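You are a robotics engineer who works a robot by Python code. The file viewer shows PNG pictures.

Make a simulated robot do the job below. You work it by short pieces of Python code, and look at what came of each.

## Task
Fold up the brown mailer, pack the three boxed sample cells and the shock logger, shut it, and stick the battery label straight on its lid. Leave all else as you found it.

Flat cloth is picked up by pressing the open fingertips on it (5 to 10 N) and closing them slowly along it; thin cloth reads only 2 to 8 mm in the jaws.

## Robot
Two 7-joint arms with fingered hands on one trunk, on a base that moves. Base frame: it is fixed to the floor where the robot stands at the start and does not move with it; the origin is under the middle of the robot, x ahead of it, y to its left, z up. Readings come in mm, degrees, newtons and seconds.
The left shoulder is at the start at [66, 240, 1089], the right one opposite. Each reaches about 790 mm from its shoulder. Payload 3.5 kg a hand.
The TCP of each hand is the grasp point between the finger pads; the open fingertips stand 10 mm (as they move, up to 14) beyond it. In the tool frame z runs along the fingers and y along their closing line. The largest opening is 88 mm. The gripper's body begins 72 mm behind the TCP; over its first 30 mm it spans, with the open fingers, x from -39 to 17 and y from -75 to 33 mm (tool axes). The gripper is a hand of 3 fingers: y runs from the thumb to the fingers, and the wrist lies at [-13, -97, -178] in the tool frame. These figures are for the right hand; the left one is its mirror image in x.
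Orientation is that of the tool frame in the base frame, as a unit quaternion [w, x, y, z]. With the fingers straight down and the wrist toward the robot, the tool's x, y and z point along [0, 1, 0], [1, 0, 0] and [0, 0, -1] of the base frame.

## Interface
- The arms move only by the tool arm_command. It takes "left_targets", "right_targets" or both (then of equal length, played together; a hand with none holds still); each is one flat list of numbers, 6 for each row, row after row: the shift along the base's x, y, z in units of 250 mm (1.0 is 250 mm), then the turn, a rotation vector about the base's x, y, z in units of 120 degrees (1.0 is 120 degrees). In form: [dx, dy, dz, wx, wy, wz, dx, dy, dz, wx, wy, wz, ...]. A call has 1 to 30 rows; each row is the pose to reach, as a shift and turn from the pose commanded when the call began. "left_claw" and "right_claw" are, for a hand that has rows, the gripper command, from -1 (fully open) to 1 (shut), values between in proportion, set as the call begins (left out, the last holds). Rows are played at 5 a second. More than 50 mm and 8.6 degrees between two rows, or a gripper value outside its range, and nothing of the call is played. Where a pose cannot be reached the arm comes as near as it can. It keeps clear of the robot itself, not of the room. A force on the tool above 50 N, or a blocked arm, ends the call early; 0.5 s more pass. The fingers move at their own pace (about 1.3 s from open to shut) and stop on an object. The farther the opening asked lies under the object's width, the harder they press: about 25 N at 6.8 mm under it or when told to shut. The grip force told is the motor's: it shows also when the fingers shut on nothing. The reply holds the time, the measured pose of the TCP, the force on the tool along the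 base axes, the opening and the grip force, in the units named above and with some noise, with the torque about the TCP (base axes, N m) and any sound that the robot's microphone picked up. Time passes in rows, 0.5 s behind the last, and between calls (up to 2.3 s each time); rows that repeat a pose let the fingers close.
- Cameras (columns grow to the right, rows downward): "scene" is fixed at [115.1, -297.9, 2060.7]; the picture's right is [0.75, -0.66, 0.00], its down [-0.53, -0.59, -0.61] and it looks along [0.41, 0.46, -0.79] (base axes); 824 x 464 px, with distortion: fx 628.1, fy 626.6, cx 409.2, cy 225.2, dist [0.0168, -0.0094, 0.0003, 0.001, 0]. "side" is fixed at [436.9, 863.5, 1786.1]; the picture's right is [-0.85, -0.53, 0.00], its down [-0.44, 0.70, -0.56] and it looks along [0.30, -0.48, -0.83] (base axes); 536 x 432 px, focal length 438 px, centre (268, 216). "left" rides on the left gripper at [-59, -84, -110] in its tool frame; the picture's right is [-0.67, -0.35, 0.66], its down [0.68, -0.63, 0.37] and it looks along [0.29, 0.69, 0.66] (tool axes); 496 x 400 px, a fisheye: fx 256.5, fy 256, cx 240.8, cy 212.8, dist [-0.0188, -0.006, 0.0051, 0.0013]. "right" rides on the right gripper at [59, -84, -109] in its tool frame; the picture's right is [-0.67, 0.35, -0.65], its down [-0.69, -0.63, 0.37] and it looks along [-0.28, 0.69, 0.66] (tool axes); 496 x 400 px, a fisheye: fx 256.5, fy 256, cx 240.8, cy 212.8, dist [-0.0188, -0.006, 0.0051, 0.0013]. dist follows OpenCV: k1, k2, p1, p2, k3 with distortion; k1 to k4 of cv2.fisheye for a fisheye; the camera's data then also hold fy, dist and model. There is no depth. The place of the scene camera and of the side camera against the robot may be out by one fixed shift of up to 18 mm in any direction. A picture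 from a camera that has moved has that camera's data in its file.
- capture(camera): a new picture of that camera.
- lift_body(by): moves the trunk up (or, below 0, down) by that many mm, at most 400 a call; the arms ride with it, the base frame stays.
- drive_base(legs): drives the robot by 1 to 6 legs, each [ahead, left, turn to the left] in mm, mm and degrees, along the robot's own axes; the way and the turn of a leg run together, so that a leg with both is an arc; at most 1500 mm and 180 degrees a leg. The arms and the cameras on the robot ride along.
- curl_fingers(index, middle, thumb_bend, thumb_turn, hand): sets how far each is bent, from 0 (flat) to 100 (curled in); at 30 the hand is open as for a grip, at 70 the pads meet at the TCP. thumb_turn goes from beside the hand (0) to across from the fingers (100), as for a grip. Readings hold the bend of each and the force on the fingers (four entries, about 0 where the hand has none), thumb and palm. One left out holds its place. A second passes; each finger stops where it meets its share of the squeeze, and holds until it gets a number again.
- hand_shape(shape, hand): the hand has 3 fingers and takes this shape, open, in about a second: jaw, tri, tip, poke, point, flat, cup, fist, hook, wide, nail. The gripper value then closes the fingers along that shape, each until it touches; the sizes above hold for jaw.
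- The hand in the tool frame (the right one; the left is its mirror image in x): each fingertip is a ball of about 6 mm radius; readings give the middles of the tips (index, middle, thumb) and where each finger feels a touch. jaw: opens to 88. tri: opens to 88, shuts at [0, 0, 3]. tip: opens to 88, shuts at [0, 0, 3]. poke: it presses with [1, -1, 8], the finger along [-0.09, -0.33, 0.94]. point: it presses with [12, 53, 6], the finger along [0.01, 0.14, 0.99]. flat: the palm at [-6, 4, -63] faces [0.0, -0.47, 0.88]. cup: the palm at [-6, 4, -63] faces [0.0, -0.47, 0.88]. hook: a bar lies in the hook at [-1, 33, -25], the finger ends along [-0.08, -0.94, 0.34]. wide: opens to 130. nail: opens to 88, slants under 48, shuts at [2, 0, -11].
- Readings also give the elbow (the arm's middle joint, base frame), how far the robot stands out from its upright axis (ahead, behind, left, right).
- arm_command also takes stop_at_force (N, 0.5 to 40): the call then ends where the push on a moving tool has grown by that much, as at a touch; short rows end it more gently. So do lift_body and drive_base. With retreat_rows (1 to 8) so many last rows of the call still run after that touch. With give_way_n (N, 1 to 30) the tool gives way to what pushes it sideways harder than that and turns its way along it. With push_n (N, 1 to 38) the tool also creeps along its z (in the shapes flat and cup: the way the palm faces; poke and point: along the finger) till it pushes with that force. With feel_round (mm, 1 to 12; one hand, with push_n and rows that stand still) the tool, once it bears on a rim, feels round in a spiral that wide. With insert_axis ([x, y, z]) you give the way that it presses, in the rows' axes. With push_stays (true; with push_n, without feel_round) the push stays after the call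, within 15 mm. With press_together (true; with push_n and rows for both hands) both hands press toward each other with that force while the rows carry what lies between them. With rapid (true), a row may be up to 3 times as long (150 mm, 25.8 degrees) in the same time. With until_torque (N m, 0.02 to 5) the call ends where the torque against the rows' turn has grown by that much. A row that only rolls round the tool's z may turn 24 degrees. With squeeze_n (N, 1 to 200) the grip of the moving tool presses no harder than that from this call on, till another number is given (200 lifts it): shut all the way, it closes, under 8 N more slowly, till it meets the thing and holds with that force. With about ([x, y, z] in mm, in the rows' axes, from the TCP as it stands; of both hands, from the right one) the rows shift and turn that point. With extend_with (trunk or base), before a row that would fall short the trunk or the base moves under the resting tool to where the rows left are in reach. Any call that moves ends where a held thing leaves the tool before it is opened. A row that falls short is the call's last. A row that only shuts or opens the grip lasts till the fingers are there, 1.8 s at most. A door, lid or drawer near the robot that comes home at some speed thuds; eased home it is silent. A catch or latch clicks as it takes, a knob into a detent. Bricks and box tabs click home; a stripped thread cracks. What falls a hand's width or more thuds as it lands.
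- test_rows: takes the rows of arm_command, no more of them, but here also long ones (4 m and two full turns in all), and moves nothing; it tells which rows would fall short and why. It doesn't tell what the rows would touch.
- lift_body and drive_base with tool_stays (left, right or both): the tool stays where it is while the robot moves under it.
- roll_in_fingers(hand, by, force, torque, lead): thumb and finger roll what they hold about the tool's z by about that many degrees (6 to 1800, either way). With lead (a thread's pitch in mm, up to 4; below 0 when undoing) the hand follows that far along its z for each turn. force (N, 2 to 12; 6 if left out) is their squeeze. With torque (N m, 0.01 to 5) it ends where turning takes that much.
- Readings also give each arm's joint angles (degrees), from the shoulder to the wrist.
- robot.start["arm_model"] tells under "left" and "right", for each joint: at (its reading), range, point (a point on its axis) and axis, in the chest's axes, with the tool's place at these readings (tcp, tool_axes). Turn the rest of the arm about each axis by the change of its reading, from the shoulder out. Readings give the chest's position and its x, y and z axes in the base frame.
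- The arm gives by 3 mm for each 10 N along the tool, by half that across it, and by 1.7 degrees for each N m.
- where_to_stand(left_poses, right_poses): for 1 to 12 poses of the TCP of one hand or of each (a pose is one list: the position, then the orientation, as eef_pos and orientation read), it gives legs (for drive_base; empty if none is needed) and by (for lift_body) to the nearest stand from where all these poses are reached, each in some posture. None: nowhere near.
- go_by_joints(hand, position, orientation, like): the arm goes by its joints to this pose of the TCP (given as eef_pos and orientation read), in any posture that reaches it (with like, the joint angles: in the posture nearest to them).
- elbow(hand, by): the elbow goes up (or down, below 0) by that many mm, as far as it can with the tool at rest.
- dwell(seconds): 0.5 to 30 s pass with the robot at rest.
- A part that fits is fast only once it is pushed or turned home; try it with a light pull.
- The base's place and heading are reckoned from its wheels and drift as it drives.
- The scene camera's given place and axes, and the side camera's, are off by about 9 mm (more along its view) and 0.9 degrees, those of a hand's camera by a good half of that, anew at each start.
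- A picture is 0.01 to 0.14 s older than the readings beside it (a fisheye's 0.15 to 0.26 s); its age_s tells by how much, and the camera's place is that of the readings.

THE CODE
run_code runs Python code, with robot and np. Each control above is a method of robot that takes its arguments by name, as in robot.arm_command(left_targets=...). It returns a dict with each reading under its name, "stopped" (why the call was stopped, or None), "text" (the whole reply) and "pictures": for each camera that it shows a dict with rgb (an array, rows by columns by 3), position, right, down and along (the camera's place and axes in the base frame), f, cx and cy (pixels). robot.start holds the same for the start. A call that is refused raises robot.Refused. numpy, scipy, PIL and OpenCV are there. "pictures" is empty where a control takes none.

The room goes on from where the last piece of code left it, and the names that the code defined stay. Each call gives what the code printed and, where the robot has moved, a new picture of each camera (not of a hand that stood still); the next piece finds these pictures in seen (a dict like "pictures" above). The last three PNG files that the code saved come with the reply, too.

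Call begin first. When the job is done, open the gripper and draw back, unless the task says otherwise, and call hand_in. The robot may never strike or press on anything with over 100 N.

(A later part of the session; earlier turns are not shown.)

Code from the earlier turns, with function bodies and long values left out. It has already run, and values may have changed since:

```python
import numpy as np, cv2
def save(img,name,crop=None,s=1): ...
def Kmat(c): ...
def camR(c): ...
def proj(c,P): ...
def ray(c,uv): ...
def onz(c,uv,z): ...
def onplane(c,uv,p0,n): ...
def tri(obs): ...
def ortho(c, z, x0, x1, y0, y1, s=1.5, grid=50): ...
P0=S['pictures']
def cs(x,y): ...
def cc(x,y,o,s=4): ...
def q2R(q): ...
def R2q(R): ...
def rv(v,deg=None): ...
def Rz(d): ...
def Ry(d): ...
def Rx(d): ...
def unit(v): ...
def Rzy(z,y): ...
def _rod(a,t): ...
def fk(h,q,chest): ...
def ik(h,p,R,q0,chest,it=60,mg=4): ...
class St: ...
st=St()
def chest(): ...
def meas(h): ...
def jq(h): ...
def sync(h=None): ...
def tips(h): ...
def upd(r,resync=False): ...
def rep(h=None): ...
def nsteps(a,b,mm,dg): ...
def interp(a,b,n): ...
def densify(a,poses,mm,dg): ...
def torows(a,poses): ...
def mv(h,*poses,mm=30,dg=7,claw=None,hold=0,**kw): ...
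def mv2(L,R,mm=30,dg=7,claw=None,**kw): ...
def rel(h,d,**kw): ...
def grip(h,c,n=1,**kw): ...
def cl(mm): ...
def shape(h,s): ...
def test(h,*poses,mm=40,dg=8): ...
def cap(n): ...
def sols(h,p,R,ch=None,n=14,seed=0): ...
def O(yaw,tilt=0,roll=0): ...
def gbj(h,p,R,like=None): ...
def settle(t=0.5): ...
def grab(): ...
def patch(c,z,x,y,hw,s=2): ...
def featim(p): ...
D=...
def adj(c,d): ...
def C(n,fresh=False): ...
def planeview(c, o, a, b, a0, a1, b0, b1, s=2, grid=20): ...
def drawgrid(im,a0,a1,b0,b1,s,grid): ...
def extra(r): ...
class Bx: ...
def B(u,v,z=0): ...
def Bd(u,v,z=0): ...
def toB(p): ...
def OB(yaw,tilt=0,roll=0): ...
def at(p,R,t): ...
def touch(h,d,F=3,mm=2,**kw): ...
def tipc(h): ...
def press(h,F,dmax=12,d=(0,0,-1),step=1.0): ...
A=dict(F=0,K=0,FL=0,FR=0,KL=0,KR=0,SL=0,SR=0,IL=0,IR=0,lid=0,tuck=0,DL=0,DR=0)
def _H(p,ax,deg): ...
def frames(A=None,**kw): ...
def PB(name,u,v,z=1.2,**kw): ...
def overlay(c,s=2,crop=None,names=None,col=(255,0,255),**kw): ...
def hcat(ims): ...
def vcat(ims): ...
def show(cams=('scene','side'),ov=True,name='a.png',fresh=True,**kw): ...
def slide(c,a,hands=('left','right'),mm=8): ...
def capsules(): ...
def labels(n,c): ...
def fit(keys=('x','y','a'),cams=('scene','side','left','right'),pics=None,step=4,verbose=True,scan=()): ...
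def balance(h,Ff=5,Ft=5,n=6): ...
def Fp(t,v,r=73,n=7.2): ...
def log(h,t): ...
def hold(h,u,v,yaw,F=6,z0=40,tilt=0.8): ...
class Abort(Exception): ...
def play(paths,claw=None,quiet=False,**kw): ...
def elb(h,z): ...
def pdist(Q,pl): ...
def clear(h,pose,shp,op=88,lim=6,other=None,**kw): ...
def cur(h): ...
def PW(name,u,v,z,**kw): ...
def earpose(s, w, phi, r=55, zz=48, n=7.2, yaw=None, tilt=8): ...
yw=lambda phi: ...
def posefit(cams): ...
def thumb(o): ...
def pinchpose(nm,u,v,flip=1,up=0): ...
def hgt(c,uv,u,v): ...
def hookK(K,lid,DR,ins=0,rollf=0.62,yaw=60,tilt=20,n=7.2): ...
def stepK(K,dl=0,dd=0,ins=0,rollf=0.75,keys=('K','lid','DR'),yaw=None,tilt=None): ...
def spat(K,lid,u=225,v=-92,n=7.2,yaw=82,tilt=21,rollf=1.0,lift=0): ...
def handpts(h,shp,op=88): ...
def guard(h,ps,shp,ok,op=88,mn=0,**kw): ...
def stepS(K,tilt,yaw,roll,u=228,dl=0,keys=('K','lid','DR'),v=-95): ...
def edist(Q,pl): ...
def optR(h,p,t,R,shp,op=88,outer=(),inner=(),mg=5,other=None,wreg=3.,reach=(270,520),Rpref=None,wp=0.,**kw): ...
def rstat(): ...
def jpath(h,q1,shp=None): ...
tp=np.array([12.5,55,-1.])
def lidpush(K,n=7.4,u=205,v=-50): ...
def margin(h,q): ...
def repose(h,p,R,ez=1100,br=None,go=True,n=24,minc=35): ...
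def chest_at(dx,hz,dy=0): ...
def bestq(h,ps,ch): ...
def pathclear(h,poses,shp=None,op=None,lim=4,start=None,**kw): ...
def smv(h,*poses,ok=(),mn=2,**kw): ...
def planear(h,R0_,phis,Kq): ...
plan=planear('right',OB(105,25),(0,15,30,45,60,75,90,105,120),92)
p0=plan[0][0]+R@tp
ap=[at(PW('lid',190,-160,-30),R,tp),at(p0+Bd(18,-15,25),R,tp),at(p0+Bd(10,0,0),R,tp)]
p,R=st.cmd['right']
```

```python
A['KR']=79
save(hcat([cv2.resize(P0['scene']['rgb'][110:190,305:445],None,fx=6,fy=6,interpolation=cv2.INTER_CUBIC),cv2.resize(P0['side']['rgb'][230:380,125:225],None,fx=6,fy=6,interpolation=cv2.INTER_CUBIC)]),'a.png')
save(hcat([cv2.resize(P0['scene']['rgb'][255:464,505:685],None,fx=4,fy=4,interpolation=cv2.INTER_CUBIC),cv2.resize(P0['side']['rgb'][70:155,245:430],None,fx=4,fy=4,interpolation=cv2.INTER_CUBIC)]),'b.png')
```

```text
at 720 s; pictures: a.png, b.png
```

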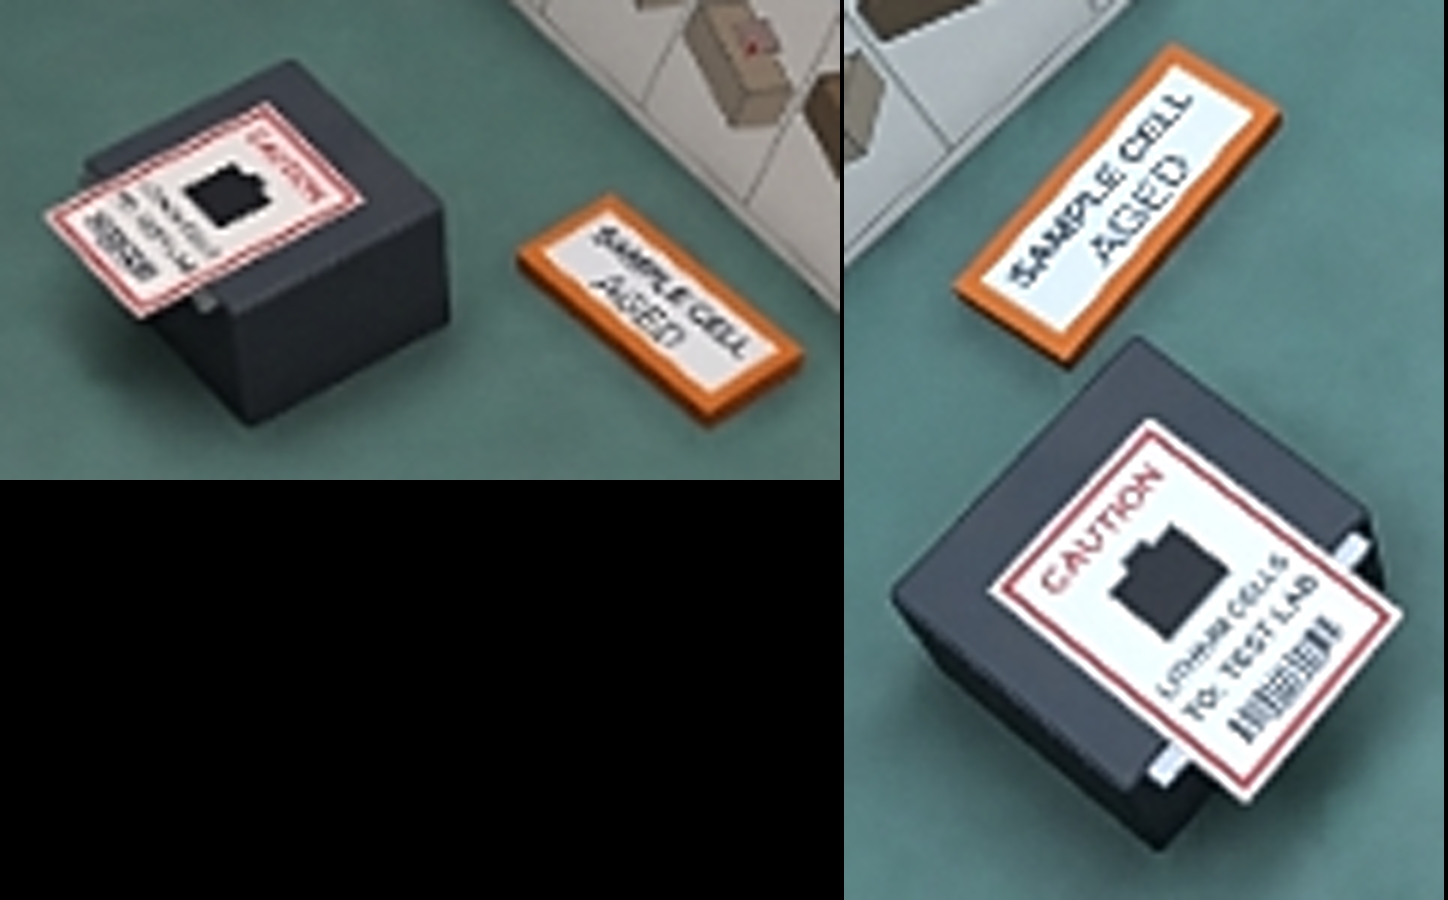

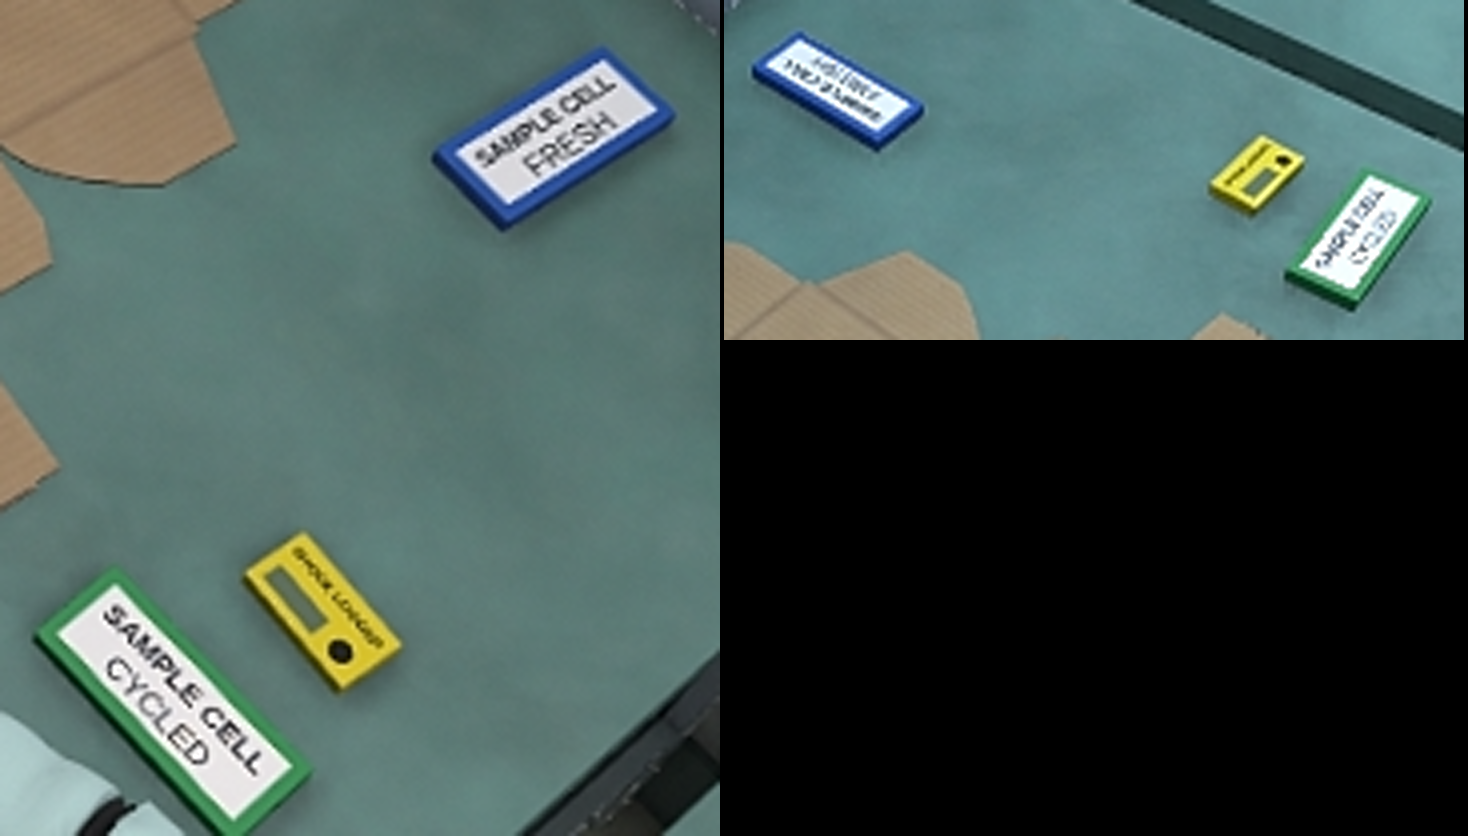

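```python
cS,cD=adj(P0['scene'],D['scene']),adj(P0['side'],D['side'])
def T2(a,b,oa,ob_,s,off): return tri([(cS,cc(*a,oa,s)),(cD,cc(b[0]-off,b[1],ob_,s))])
OBJ={}
for n,L in {'disp':[((292,58),(891,595)),((441,203),(1137,335)),((232,305),(1368,513)),((84,163),(1130,790))],
 'label':[((267,100),(988,592)),((366,201),(1150,418)),((138,321),(1405,613)),((44,215),(1246,803))],
 'aged':[((610,193),(954,290)),((804,350),(1173,42)),((710,412),(1284,112)),((517,250),(1067,360))]}.items():
    X=[T2(a,b,(305,110),(125,230),6,844) for a,b in L]; OBJ[n]=np.array([x[0] for x in X]); print(n,np.round(OBJ[n],1).tolist(),[round(x[1][0],1) for x in X])
for n,L in {'fresh':[((605,46),(753,67)),((676,112),(799,32)),((504,221),(924,104)),((433,154),(877,141))],
 'logger':[((305,531),(1210,180)),((402,642),(1264,135)),((340,686),(1304,156)),((243,573),(1251,205))],
 'cycled':[((114,567),(1285,270)),((313,768),(1365,170)),((232,838),(1432,197)),((33,632),(1354,300))]}.items():
    X=[T2(a,b,(505,255),(245,70),4,724) for a,b in L]; OBJ[n]=np.array([x[0] for x in X]); print(n,np.round(OBJ[n],1).tolist(),[round(x[1][0],1) for x in X])
OB_={}
for n,Pq in OBJ.items():
    e1=(Pq[1]-Pq[0]+Pq[2]-Pq[3])/2; e2=(Pq[0]-Pq[3]+Pq[1]-Pq[2])/2
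    OB_[n]=dict(c=Pq.mean(0),a=np.degrees(np.arctan2(e1[1],e1[0])),l=np.linalg.norm(e1),w=np.linalg.norm(e2)); print(n,{k:np.round(v,1) for k,v in OB_[n].items()},np.round(toB(Pq.mean(0))))
```

```text
disp [[817.3, 743.2, 933.2], [805.7, 626.8, 935.0], [699.5, 637.6, 937.2], [709.5, 752.0, 933.2]] [0.2, 0.1, 1.2, 0.4]
label [[789.5, 726.0, 936.8], [782.5, 649.1, 935.5], [668.0, 659.2, 934.6], [675.8, 736.0, 935.1]] [0.5, 0.1, 0.4, 0.3]
aged [[904.5, 631.1, 872.7], [901.1, 500.3, 873.8], [845.6, 501.8, 872.4], [849.1, 631.3, 873.7]] [0.7, 0.2, 1.4, 0.7]
fresh [[1052.5, -58.8, 871.0], [1042.5, -111.6, 872.8], [914.5, -89.5, 873.2], [924.7, -37.0, 869.9]] [1.2, 0.7, 0.5, 1.5]
logger [[692.3, -129.7, 873.8], [679.2, -196.7, 874.7], [642.3, -190.4, 874.3], [654.7, -122.9, 871.8]] [0.5, 1.2, 1.0, 1.9]
cycled [[609.1, -77.7, 869.9], [600.3, -205.8, 871.2], [546.3, -201.3, 874.1], [554.6, -73.8, 872.2]] [0.4, 1.2, 0.7, 1.4]
disp {'c': array([758. , 689.9, 934.7]), 'a': np.float64(-95.3), 'l': np.float64(115.9), 'w': np.float64(107.5)} [ 89. 435.  74.]
label {'c': array([728.9, 692.6, 935.5]), 'a': np.float64(-95.5), 'l': np.float64(77.3), 'w': np.float64(114.5)} [ 60. 433.  74.]
aged {'c': array([875.1, 566.1, 873.1]), 'a': np.float64(-91.5), 'l': np.float64(130.2), 'w': np.float64(55.4)} [222. 328.  12.]
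fresh {'c': array([983.6, -74.2, 871.7]), 'a': np.float64(-100.9), 'l': np.float64(53.7), 'w': np.float64(129.8)} [ 417. -291.   11.]
logger {'c': array([ 667.1, -159.9,  873.6]), 'a': np.float64(-100.7), 'l': np.float64(68.5), 'w': np.float64(37.9)} [ 116. -420.   13.]
cycled {'c': array([ 577.6, -139.6,  871.8]), 'a': np.float64(-93.8), 'l': np.float64(128.1), 'w': np.float64(54.5)} [  24. -412.   11.]
at 720 s; pictures: none, as the robot has not moved
```

```python
OBST={n:OB_[n] for n in OB_}
def obdist(W):
    out={}
    for n,o in OBST.items():
        L=(W-o['c'])@Rz(o['a']); d=np.abs(L[:,:2])-[o['l']/2,o['w']/2]; dz=L[:,2] if n!='label' else np.abs(L[:,2])
        d=np.c_[d,dz]; out[n]=np.linalg.norm(np.maximum(d,0),axis=1)+np.minimum(d.max(1),0)
    return out
_clear=clear
def clear(h,pose,shp,op=88,lim=6,other=None,**kw):
    out=_clear(h,pose,shp,op,lim,other,**kw); P,Rr,N=handpts(h,shp,op)
    for n,d in obdist(pose[0]+P@pose[1].T).items():
        d=d-Rr-4
        if d.min()<lim: out[N[int(d.argmin())]+'-'+n]=round(float(d.min()),1)
    return out
src=open('lib7.py').read().replace("        dd=np.linalg.norm(p+Rn@","        for d in obdist(W).values(): c+=(np.maximum(0,14-(d-Rr))**2).sum()\n        dd=np.linalg.norm(p+Rn@"); open('lib7.py','w').write(src); exec(src)
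shape('right','jaw'); grip('right',-1,2)
smv('left',(st.cmd['left'][0]+[0,0,45],None),(B(0,270,170),OB(-60,0)),ok=('2-IL','2-PL','2-SL','2-table')); shape('left','point')
smv('right',(B(-15,-200,150),OB(70)),(B(-12,-30,130),OB(85)),(B(-12,-30,40),OB(85,0.8)))
hold('right',-12,-30,85,6); rep(); fit(('x','y','a','K'),step=2)
plan=planear('left',OB(-105,22),(0,15,30,45,60,75,90,105,122),90)
t=tp*[-1,1,1]; R=plan[0][1]; p0=plan[0][0]+R@t
ap=[at(B(70,240,130),R,t),at(p0+Bd(18,30,45),R,t),at(p0+Bd(12,0,0),R,t)]
print(pathclear('left',ap)); print(test('left',*ap,*plan.values()))
```

```text
right hold [0.1, 5.3, 0.1, 0.0, 7.1, 0.0] [-1.2, -4.3, 12.4]
left p [645.7, 540.5, 1030.6] err [-1.5  1.6 -0.4] 0.7 F [0.4, -0.8, -0.1] open 0.0 g 0.1 ff [0.0, 0.0, 0.1, 0.0, 0.0, 0.1] q [38, 92, -41, 118, 124, -56, -17] el [399, 814, 1254]
right p [592.7, 241.7, 870.9] err [-1.3 -1.7  5. ] 0.4 F [-1.2, -4.3, 12.4] open 80.2 g 0.1 ff [0.1, 5.3, 0.1, 0.0, 7.1, 0.0] q [27, 19, -34, 103, 81, -92, -8] el [360, -28, 975]
fit {'x': 608.0, 'y': 270.8, 'a': -7.6, 'K': 86.9}
0 20 [111. 352. 173.] {'index0-KL': 1.6, 'index1-KL': 1.5, 'index2-KL': 1.9}
15 3 [104. 358. 163.] {}
30 1 [ 98. 359. 153.] {}
45 0 [ 89. 355. 147.] {}
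60 0 [ 78. 348. 142.] {}
75 0 [ 68. 337. 138.] {}
90 0 [ 60. 325. 136.] {}
105 0 [ 54. 312. 135.] {}
122 0 [ 51. 297. 134.] {}
{}
every row is in reach
left fingertips at the last pose, as now bent (base frame): [[645.0, 363.0, 881.0], [674.0, 430.0, 907.0], [645.0, 394.0, 896.0]]
at 743 s; pictures: scene, right, left, side
```

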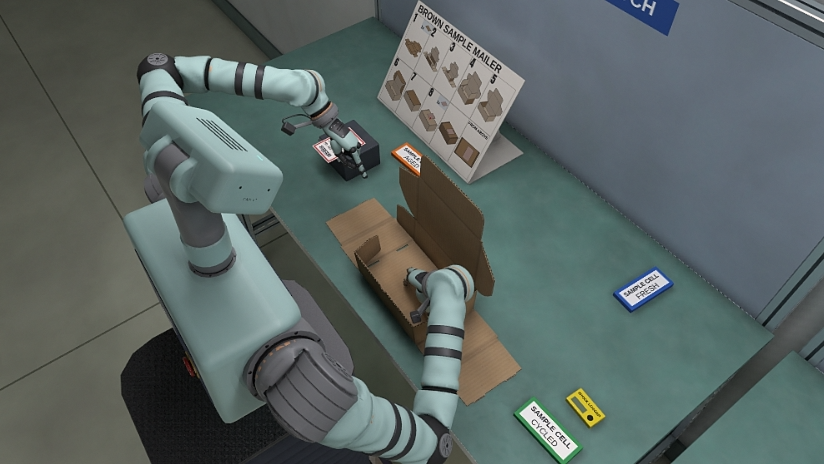

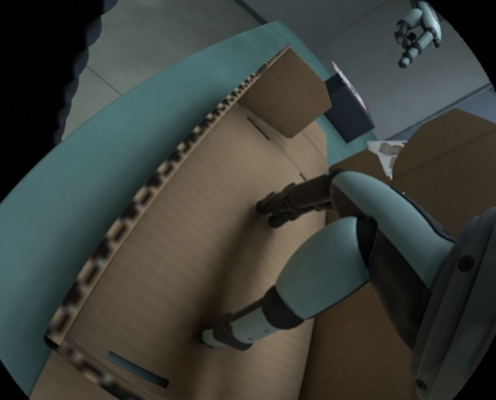

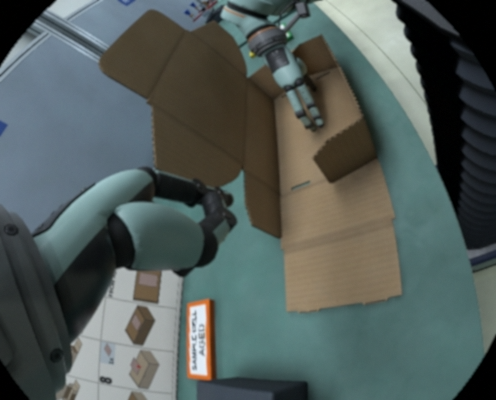

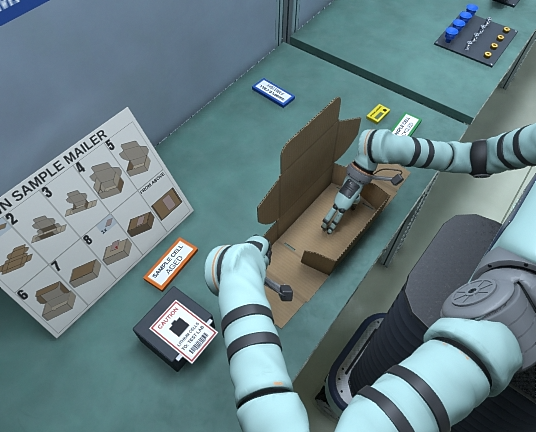

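```python
def lstat(): print('  ',st.r['left_finger forces'],st.r['left_contact_force'],st.r['right_finger forces'],np.round(jq('left')),np.round(st.r['left_elbow']))
smv('left',*ap,mm=12); lstat()
for grp in ((0,15,30),(45,60),(75,90),(105,122)):
    if st.r['left_elbow'][2]<1020: raise Abort('elbow')
    mv('left',*[plan[k] for k in grp],mm=6); lstat()
    if np.linalg.norm(st.r['left_contact_force'])>6: raise Abort('force')
mv('left',plan[105],plan[90],plan[75],mm=8); A['KL']=80
p,R=st.cmd['left']; smv('left',(p+Bd(0,25,15),None),(p+Bd(-10,45,80),None),(B(0,250,170),OB(-70,0)),mm=20,ok=('KL',))
fit(('x','y','a','K','lid'),step=2); show(('left','side'))
```

```text
[0.0, 0.1, 0.0, 0.1, 0.0, 0.0] [-0.4, -0.5, -0.9] [0.0, 5.4, 0.0, 0.1, 5.4, 0.1] [ 46.  48. -45.  63. 138. -85. -63.] [ 509.  690. 1099.]
   [1.0, 0.0, 0.0, 0.0, 0.0, 0.0] [1.0, 0.4, 0.1] [0.0, 4.3, 0.0, 0.1, 6.2, 0.0] [ 40.  49. -42.  68. 144. -89. -68.] [ 489.  704. 1085.]
   [0.9, 0.0, 0.0, 0.0, 0.1, 0.0] [1.1, 0.5, 0.2] [0.0, 6.1, 0.0, 0.1, 4.6, 0.0] [ 36.  51. -42.  74. 144. -84. -69.] [ 472.  716. 1079.]
   [0.9, 0.1, 0.1, 0.0, 0.1, 0.1] [1.2, 1.1, -0.2] [0.0, 8.2, 0.1, 0.1, 3.1, 0.1] [ 34.  50. -42.  80. 141. -78. -67.] [ 460.  718. 1071.]
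   [0.8, 0.0, 0.1, 0.0, 0.0, 0.1] [-0.9, 1.0, 0.0] [0.0, 4.9, 0.0, 0.0, 5.6, 0.1] [ 33.  48. -42.  84. 136. -71. -64.] [ 463.  712. 1062.]
fit {'x': 608.0, 'y': 271.5, 'a': -7.6, 'K': 87.6, 'lid': 2.0}
at 764 s; pictures: scene, left, side, a.png
```

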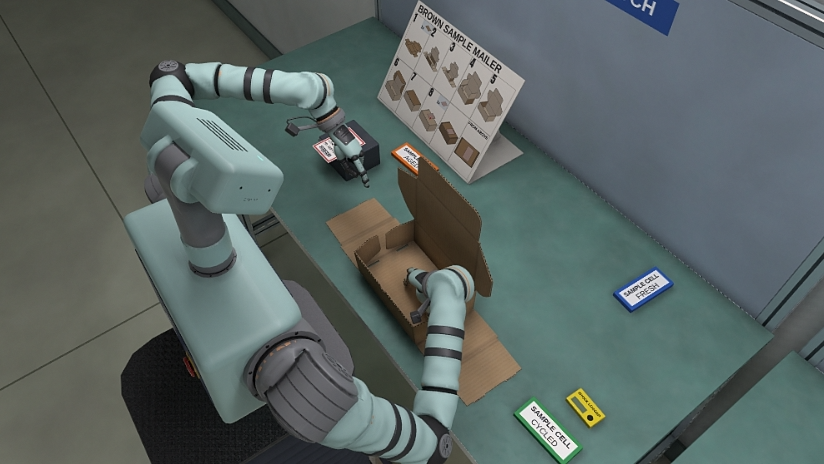

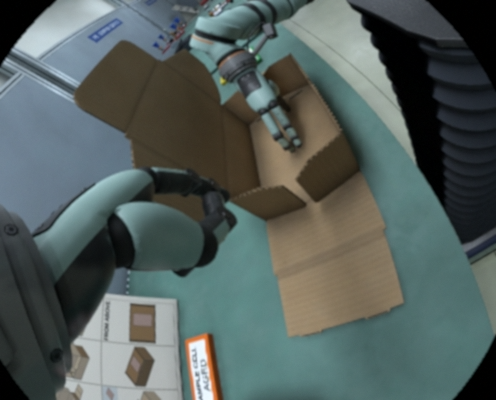

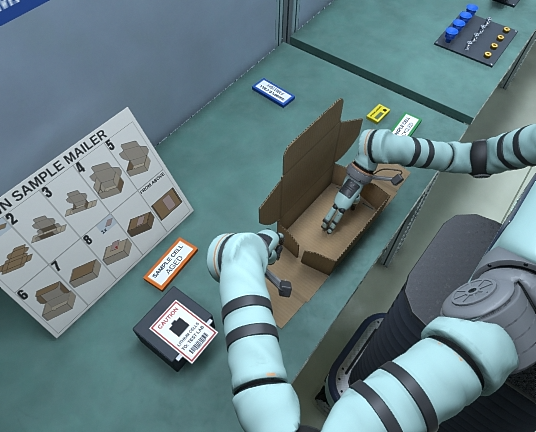

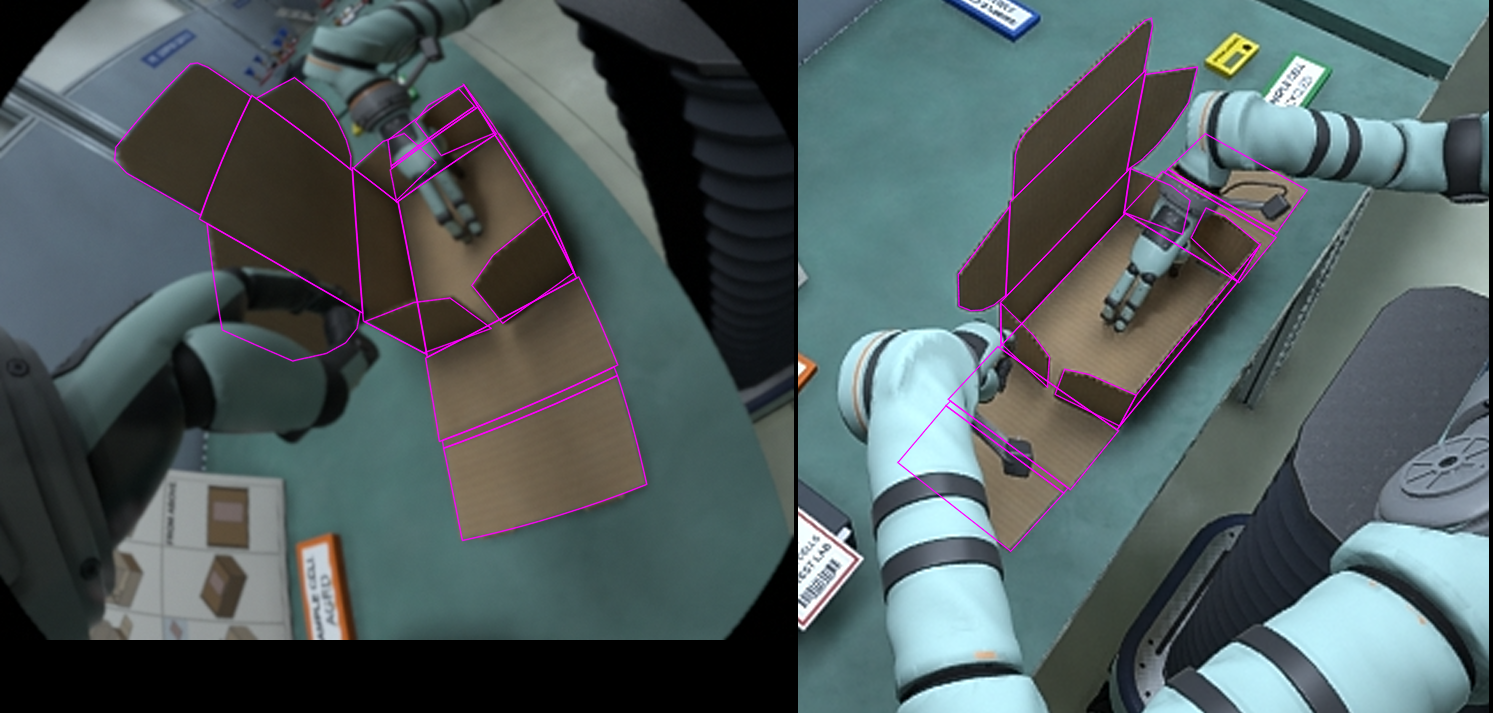

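```python
shape('left','nail'); grip('left',cl(44),4); thL=np.array(st.r['left_fingertips'][2]); print(st.r['left_fingertips'])
smv('left',(B(-5,290,110),OB(-85,15)))
smv('right',(st.cmd['right'][0]+[0,0,45],None),(B(-20,-20,135),OB(85)),ok=('2-base','2-table'))
fit(('x','y','a','K'),step=2)
pe=pinchpose('FL',-(76+57),115+26,-1); print(toB(pe[0]),clear('right',pe,'jaw',op=36,other=cur('left')))
grip('right',cl(36),3); smv('right',(pe[0]+[0,0,70],pe[1])); smv('right',pe,mm=12)
grip('right',1,6,squeeze_n=10); log('right',0)
rel('right',[0,0,29],mm=5); rep('right')
Rn=OB(-88,20)
mv('left',at(B(-10,306,60),Rn,thL),at(B(-10,306,12),Rn,thL),mm=15); log('left',0)
show(('left','side'))
```

```text
[[0.6, 27.8, -10.0], [7.9, -2.7, -38.7], [-1.2, -27.9, -10.4]]
fit {'x': 608.0, 'y': 272.0, 'a': -7.9, 'K': 87.6}
[-56.76328095 120.84872741  60.53583258] {}
0 [[-64.4, 120.1, 57.7], [-49.2, 125.3, 58.1], [-56.4, 111.0, 59.3]] [5.8, 3.2, 0.1, 0.0, 9.3, 0.1] [-0.7, 0.0, 0.1] [0.1, 0.1, 0.0, 0.1, 0.0, 0.1]
right p [567.1, 399.0, 950.4] err [-1.3 -0.5 -0.1] 0.2 F [0.3, 0.1, -0.1] open 0.2 g 9.8 ff [6.0, 3.1, 0.0, 0.0, 9.1, 0.0] q [56, 10, -56, 95, 91, -86, 2] el [479, 41, 1064]
0 [[-7.1, 255.1, 30.1], [-1.0, 293.8, 46.6], [-10.9, 307.5, 11.4]] [0.1, 0.0, 0.0, 0.0, 0.1, 0.0] [0.0, 0.5, -1.2] [6.0, 3.4, 0.1, 0.1, 9.3, 0.1]
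at 785 s; pictures: scene, right, left, side, a.png
```

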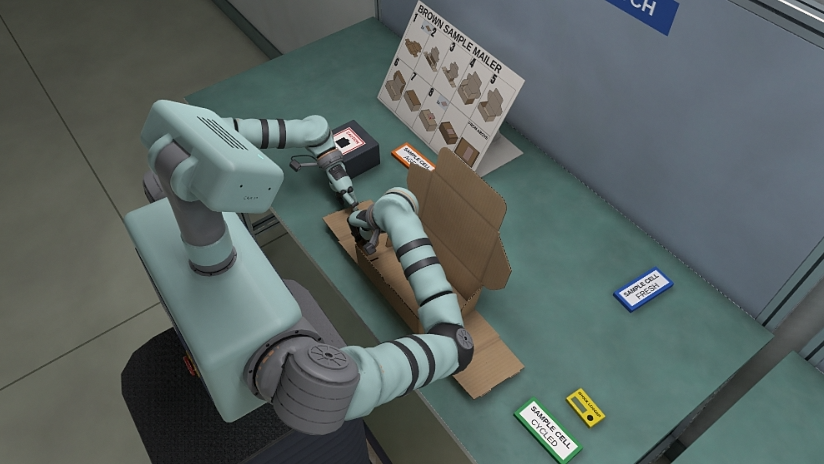

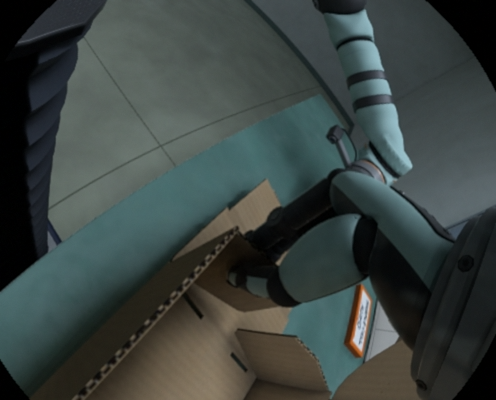

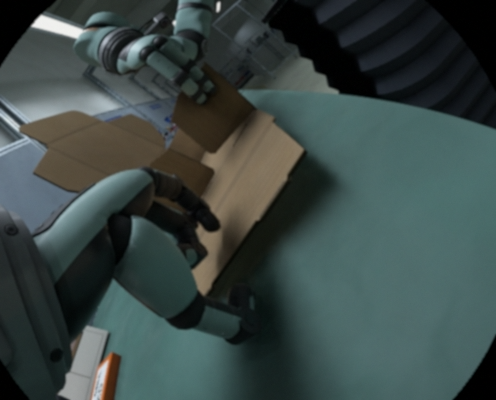

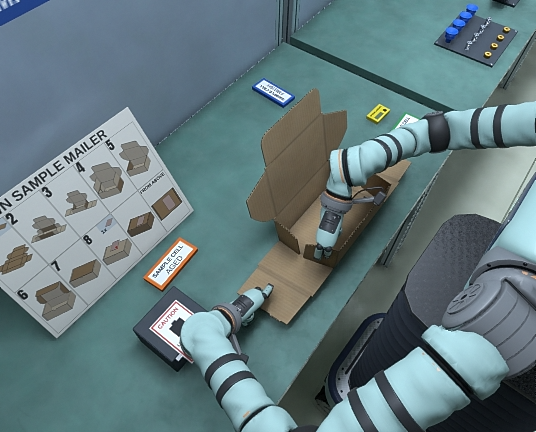

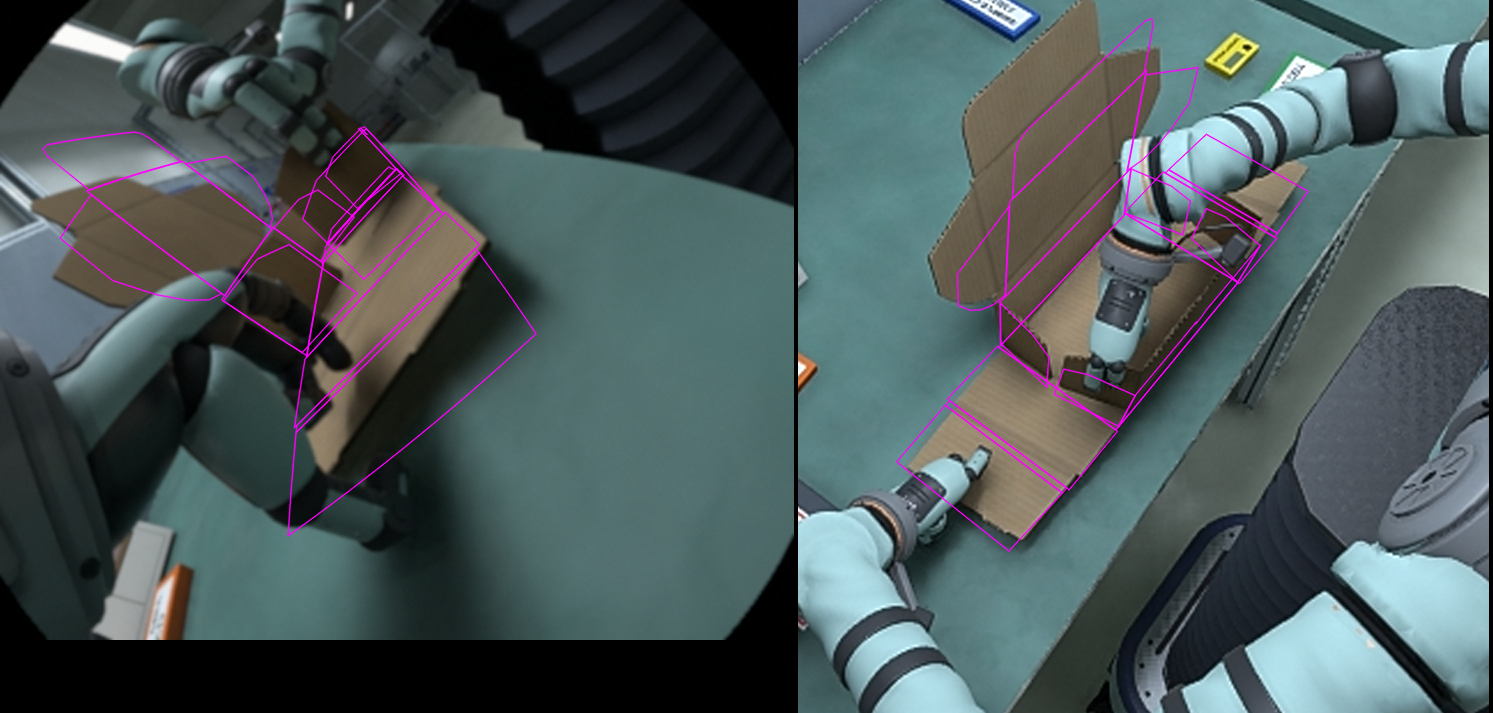

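```python
c=C('left',True); print(hgt(c,(305,152),-71,285.5),hgt(c,(257,224),-25,288),hgt(c,(235,258),25,288))
mv('left',at(B(-6,306,9.5),Rn,thL),mm=4); log('left',0)
r=mv('left',at(B(-4,275,9.5),Rn,thL),mm=4,stop_at_force=3); log('left',0)
show(('left',),ov=False)
```

```text
(np.float64(36.5), np.float64(18.4)) (np.float64(25.0), np.float64(24.1)) (np.float64(7.0), np.float64(53.7))
0 [[-2.9, 255.7, 27.0], [3.1, 294.4, 43.5], [-6.7, 308.0, 8.3]] [0.0, 0.0, 0.0, 0.0, 0.0, 0.1] [-0.6, -0.2, -0.4] [6.1, 3.3, 0.0, 0.0, 9.3, 0.0]
0 [[0.2, 222.9, 29.2], [6.3, 261.6, 45.7], [-2.3, 276.0, 10.1]] [0.0, 0.0, 0.0, 0.0, 0.2, 0.0] [1.0, 0.1, 0.1] [6.4, 3.5, 0.1, 0.1, 10.0, 0.0]
at 787 s; pictures: scene, left, side, a.png
```

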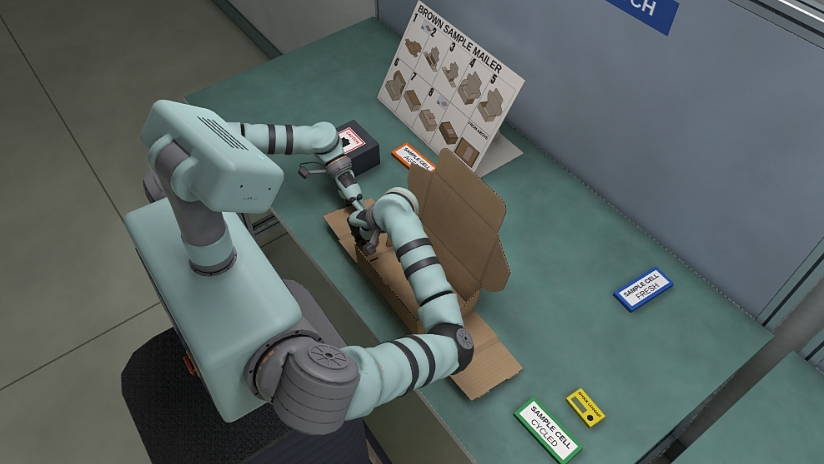

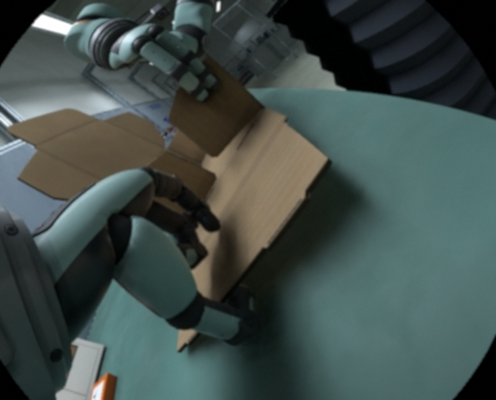

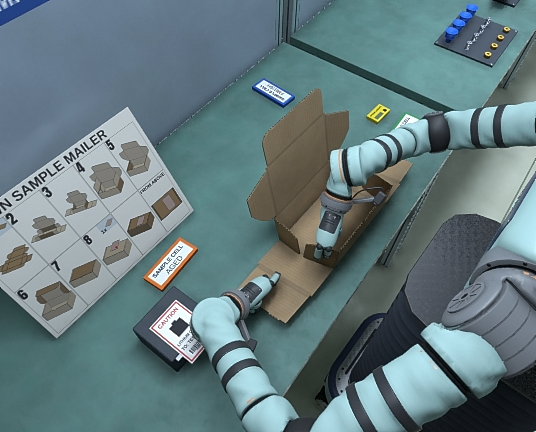

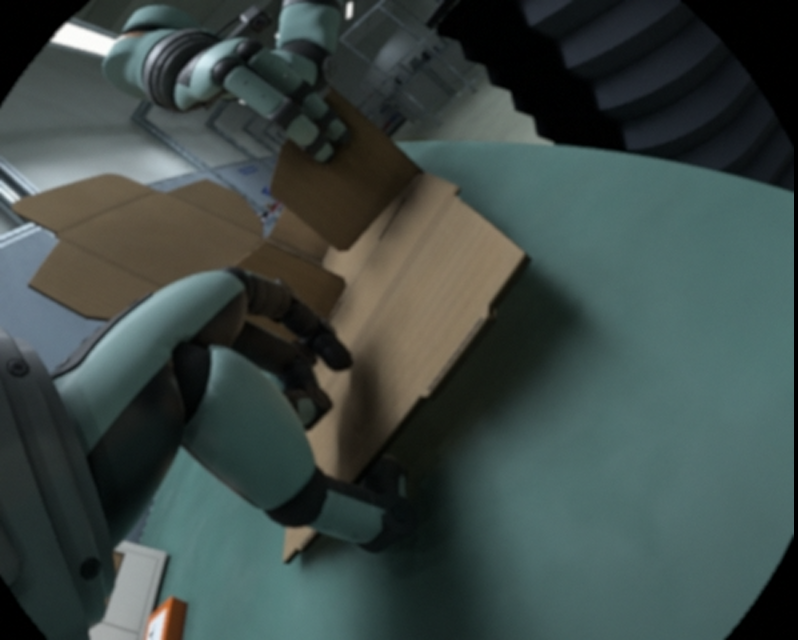

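```python
cL,cD2,cS2=C('left',True),C('side',True),C('scene',True)
save(hcat([cv2.resize(cD2['rgb'][260:335,225:320],None,fx=7,fy=7,interpolation=cv2.INTER_CUBIC),cv2.resize(cS2['rgb'][195:260,315:380],None,fx=7,fy=7,interpolation=cv2.INTER_CUBIC)]),'a.png')
for a,b in [((329,160),(287,323)),((180,350),(238,287))]:
    X,e_=tri([(cL,a),(cD2,b)]); print(np.round(toB(X),1),e_)
print(tri([(cL,(329,160)),(cS2,(323,216))])[0] , toB(tri([(cL,(329,160)),(cS2,(323,216))])[0]))
```

```text
[-78.5 277.5  35.1] [1.625052994277942, 1.6250529942778302]
[ 64.8 274.6   5.3] [2.0797402673747007, 2.0797402673748975]
[570.30893719 557.44882094 896.85626474] [-76.61626348 277.55245516  35.85626474]
at 787 s; pictures: a.png
```

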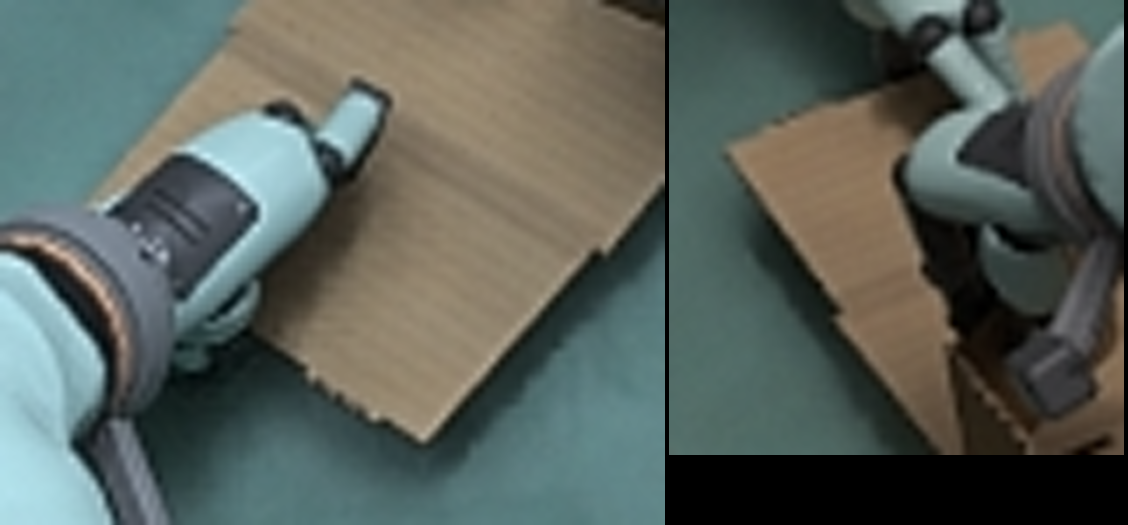

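```python
r=mv('left',at(B(-6,266,9.5),Rn,thL),mm=3,stop_at_force=3); log('left',0)
rel('right',[0,0,-29],mm=4); log('left',0); grip('right',cl(30),3,squeeze_n=200); rel('right',[0,0,55]); sync('right')
A.update(SL=3,IL=4); fit(('x','y','a','K','SL'),step=3)
smv('right',(B(-12,-45,125),OB(86)),claw=-1); hold('right',-12,-45,86,7); log('left',0)
fit(('x','y','a','K','SL'),step=2); show(('left','side'))
```

```text
0 [[-3.2, 214.8, 26.9], [2.8, 253.5, 43.4], [-5.7, 267.9, 7.8]] [0.1, 0.1, 0.1, 0.0, 1.2, 0.0] [-0.7, 0.6, -0.1] [5.8, 3.6, 0.1, 0.0, 10.3, 0.1]
0 [[-3.3, 214.5, 26.9], [2.8, 253.2, 43.4], [-5.9, 268.8, 9.2]] [0.0, 0.1, 0.1, 0.1, 0.7, 0.0] [-0.3, -0.1, 0.7] [6.5, 3.5, 0.0, 0.0, 10.1, 0.0]
fit {'x': 609.9, 'y': 267.1, 'a': -6.5, 'K': 87.1, 'SL': 4.7}
right hold [0.1, 5.9, 0.0, 0.0, 7.0, 0.0] [-1.3, -2.4, 13.6]
0 [[-1.1, 218.8, 28.6], [5.8, 257.4, 45.1], [-2.5, 273.1, 10.8]] [0.1, 0.1, 0.0, 0.0, 0.3, 0.1] [0.5, 0.1, -0.1] [0.1, 5.9, 0.0, 0.0, 7.0, 0.0]
fit {'x': 609.2, 'y': 267.1, 'a': -6.7, 'K': 86.7, 'SL': 5.4}
at 802 s; pictures: scene, right, left, side, a.png
```

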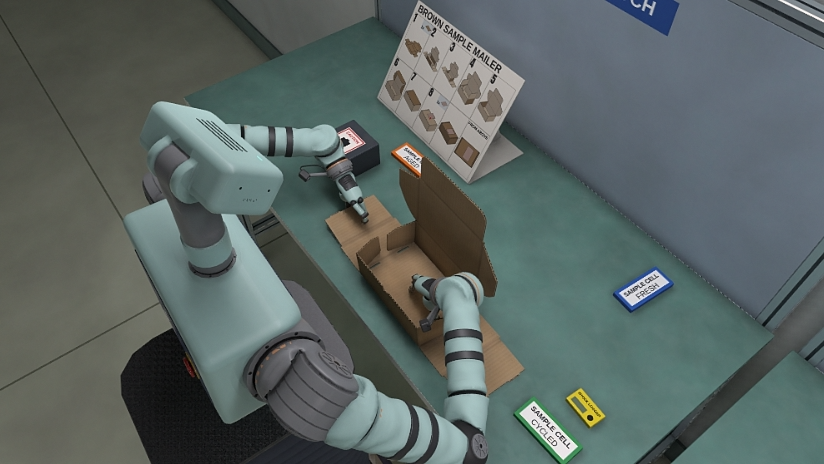

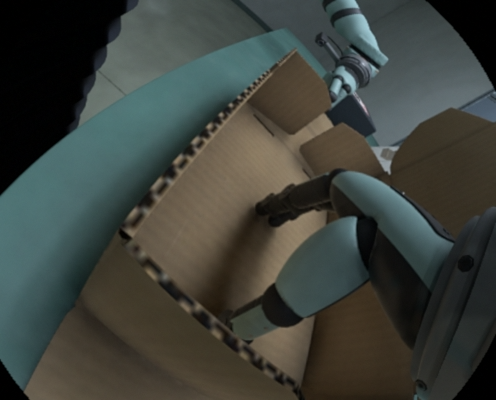

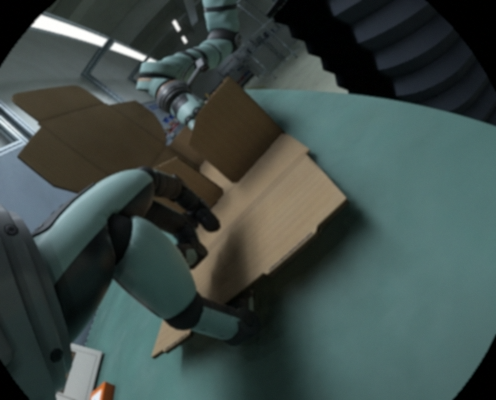

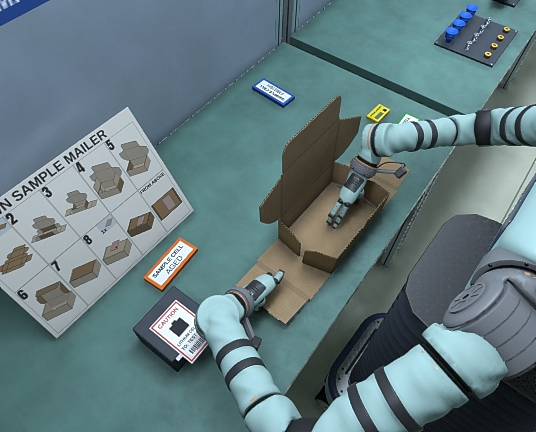

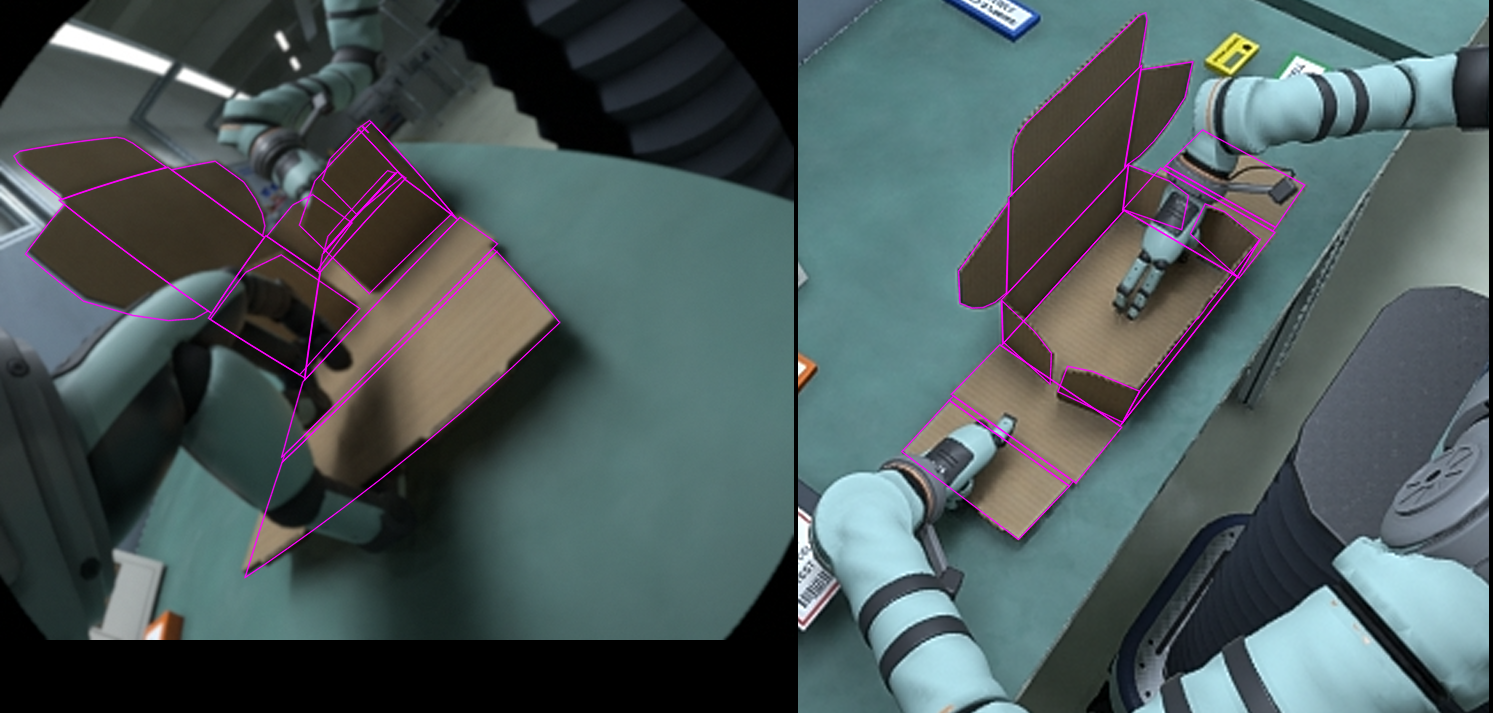

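```python
def hookS(h,S_,I_,ins,tilt):
    s=1 if h=='left' else -1; n='L' if s>0 else 'R'; t=np.array(st.r[h+'_fingertips'][2]) if False else (thL if s>0 else thR)
    return at(PW('I'+n,-2,s*(285.5-ins),1.2-7.2,**{'S'+n:S_,'I'+n:I_}),OB(-88*s,tilt),t)
def stepSide(h,dS,dI):
    n='L' if h=='left' else 'R'; S0,I0=A['S'+n],A['I'+n]; ps=[]
    for f in (0.5,1):
        S_,I_=min(S0+dS*f,91),I0+dI*f; al=S_+I_; ps.append(hookS(h,S_,I_,11+min(al,90)*0.1,20-max(0,al-50)*0.2))
    guard(h,ps[-1],'nail',lambda k:k in('thumb2-I'+n,'thumb1-I'+n),op=44,mn=-1,**{'S'+n:S_,'I'+n:I_})
    mv(h,*ps,mm=6,dg=4); A['S'+n],A['I'+n]=S_,I_; fit(('S'+n,'I'+n),step=2)
    (lstat if h=='left' else rstat)()
    return st.r[h+'_finger forces'][4]
for dS,dI in [(9,5),(12,7),(13,6),(14,3),(14,0)]:
    if stepSide('left',dS,dI)<0.3: break
show(('left','side'))
```

```text
fit {'SL': 14.4, 'IL': 9.0}
   [0.0, 0.0, 0.0, 0.0, 0.7, 0.2] [0.5, 0.2, -0.8] [0.1, 5.6, 0.0, 0.0, 7.0, 0.1] [ 24.  66. -37.  94. 145. -71. -66.] [ 415.  780. 1114.]
fit {'SL': 27.9, 'IL': 14.5}
   [0.0, 0.0, 0.0, 0.1, 1.0, 0.1] [0.0, 1.2, -0.9] [0.1, 4.2, 0.1, 0.0, 9.2, 0.0] [ 27.  68. -37. 100. 144. -68. -60.] [ 423.  784. 1129.]
fit {'SL': 43.6, 'IL': 14.1}
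   [0.0, 0.0, 0.1, 0.0, 1.1, 0.0] [-1.1, 2.1, 0.0] [0.0, 4.5, 0.0, 0.1, 9.1, 0.1] [ 32.  69. -38. 107. 139. -65. -51.] [ 434.  782. 1143.]
fit {'SL': 57.6, 'IL': 15.6}
   [0.0, 0.0, 0.0, 0.0, 0.9, 0.0] [1.5, 0.4, -0.9] [0.1, 4.2, 0.0, 0.0, 10.0, 0.0] [ 39.  70. -43. 112. 133. -62. -41.] [ 459.  774. 1159.]
fit {'SL': 72.7, 'IL': 11.5}
   [0.0, 0.0, 0.1, 0.0, 0.9, 0.0] [0.8, 0.2, 0.0] [0.0, 3.8, 0.0, 0.0, 10.5, 0.0] [ 45.  67. -47. 114. 126. -60. -32.] [ 479.  756. 1159.]
at 820 s; pictures: scene, right, left, side, a.png
```

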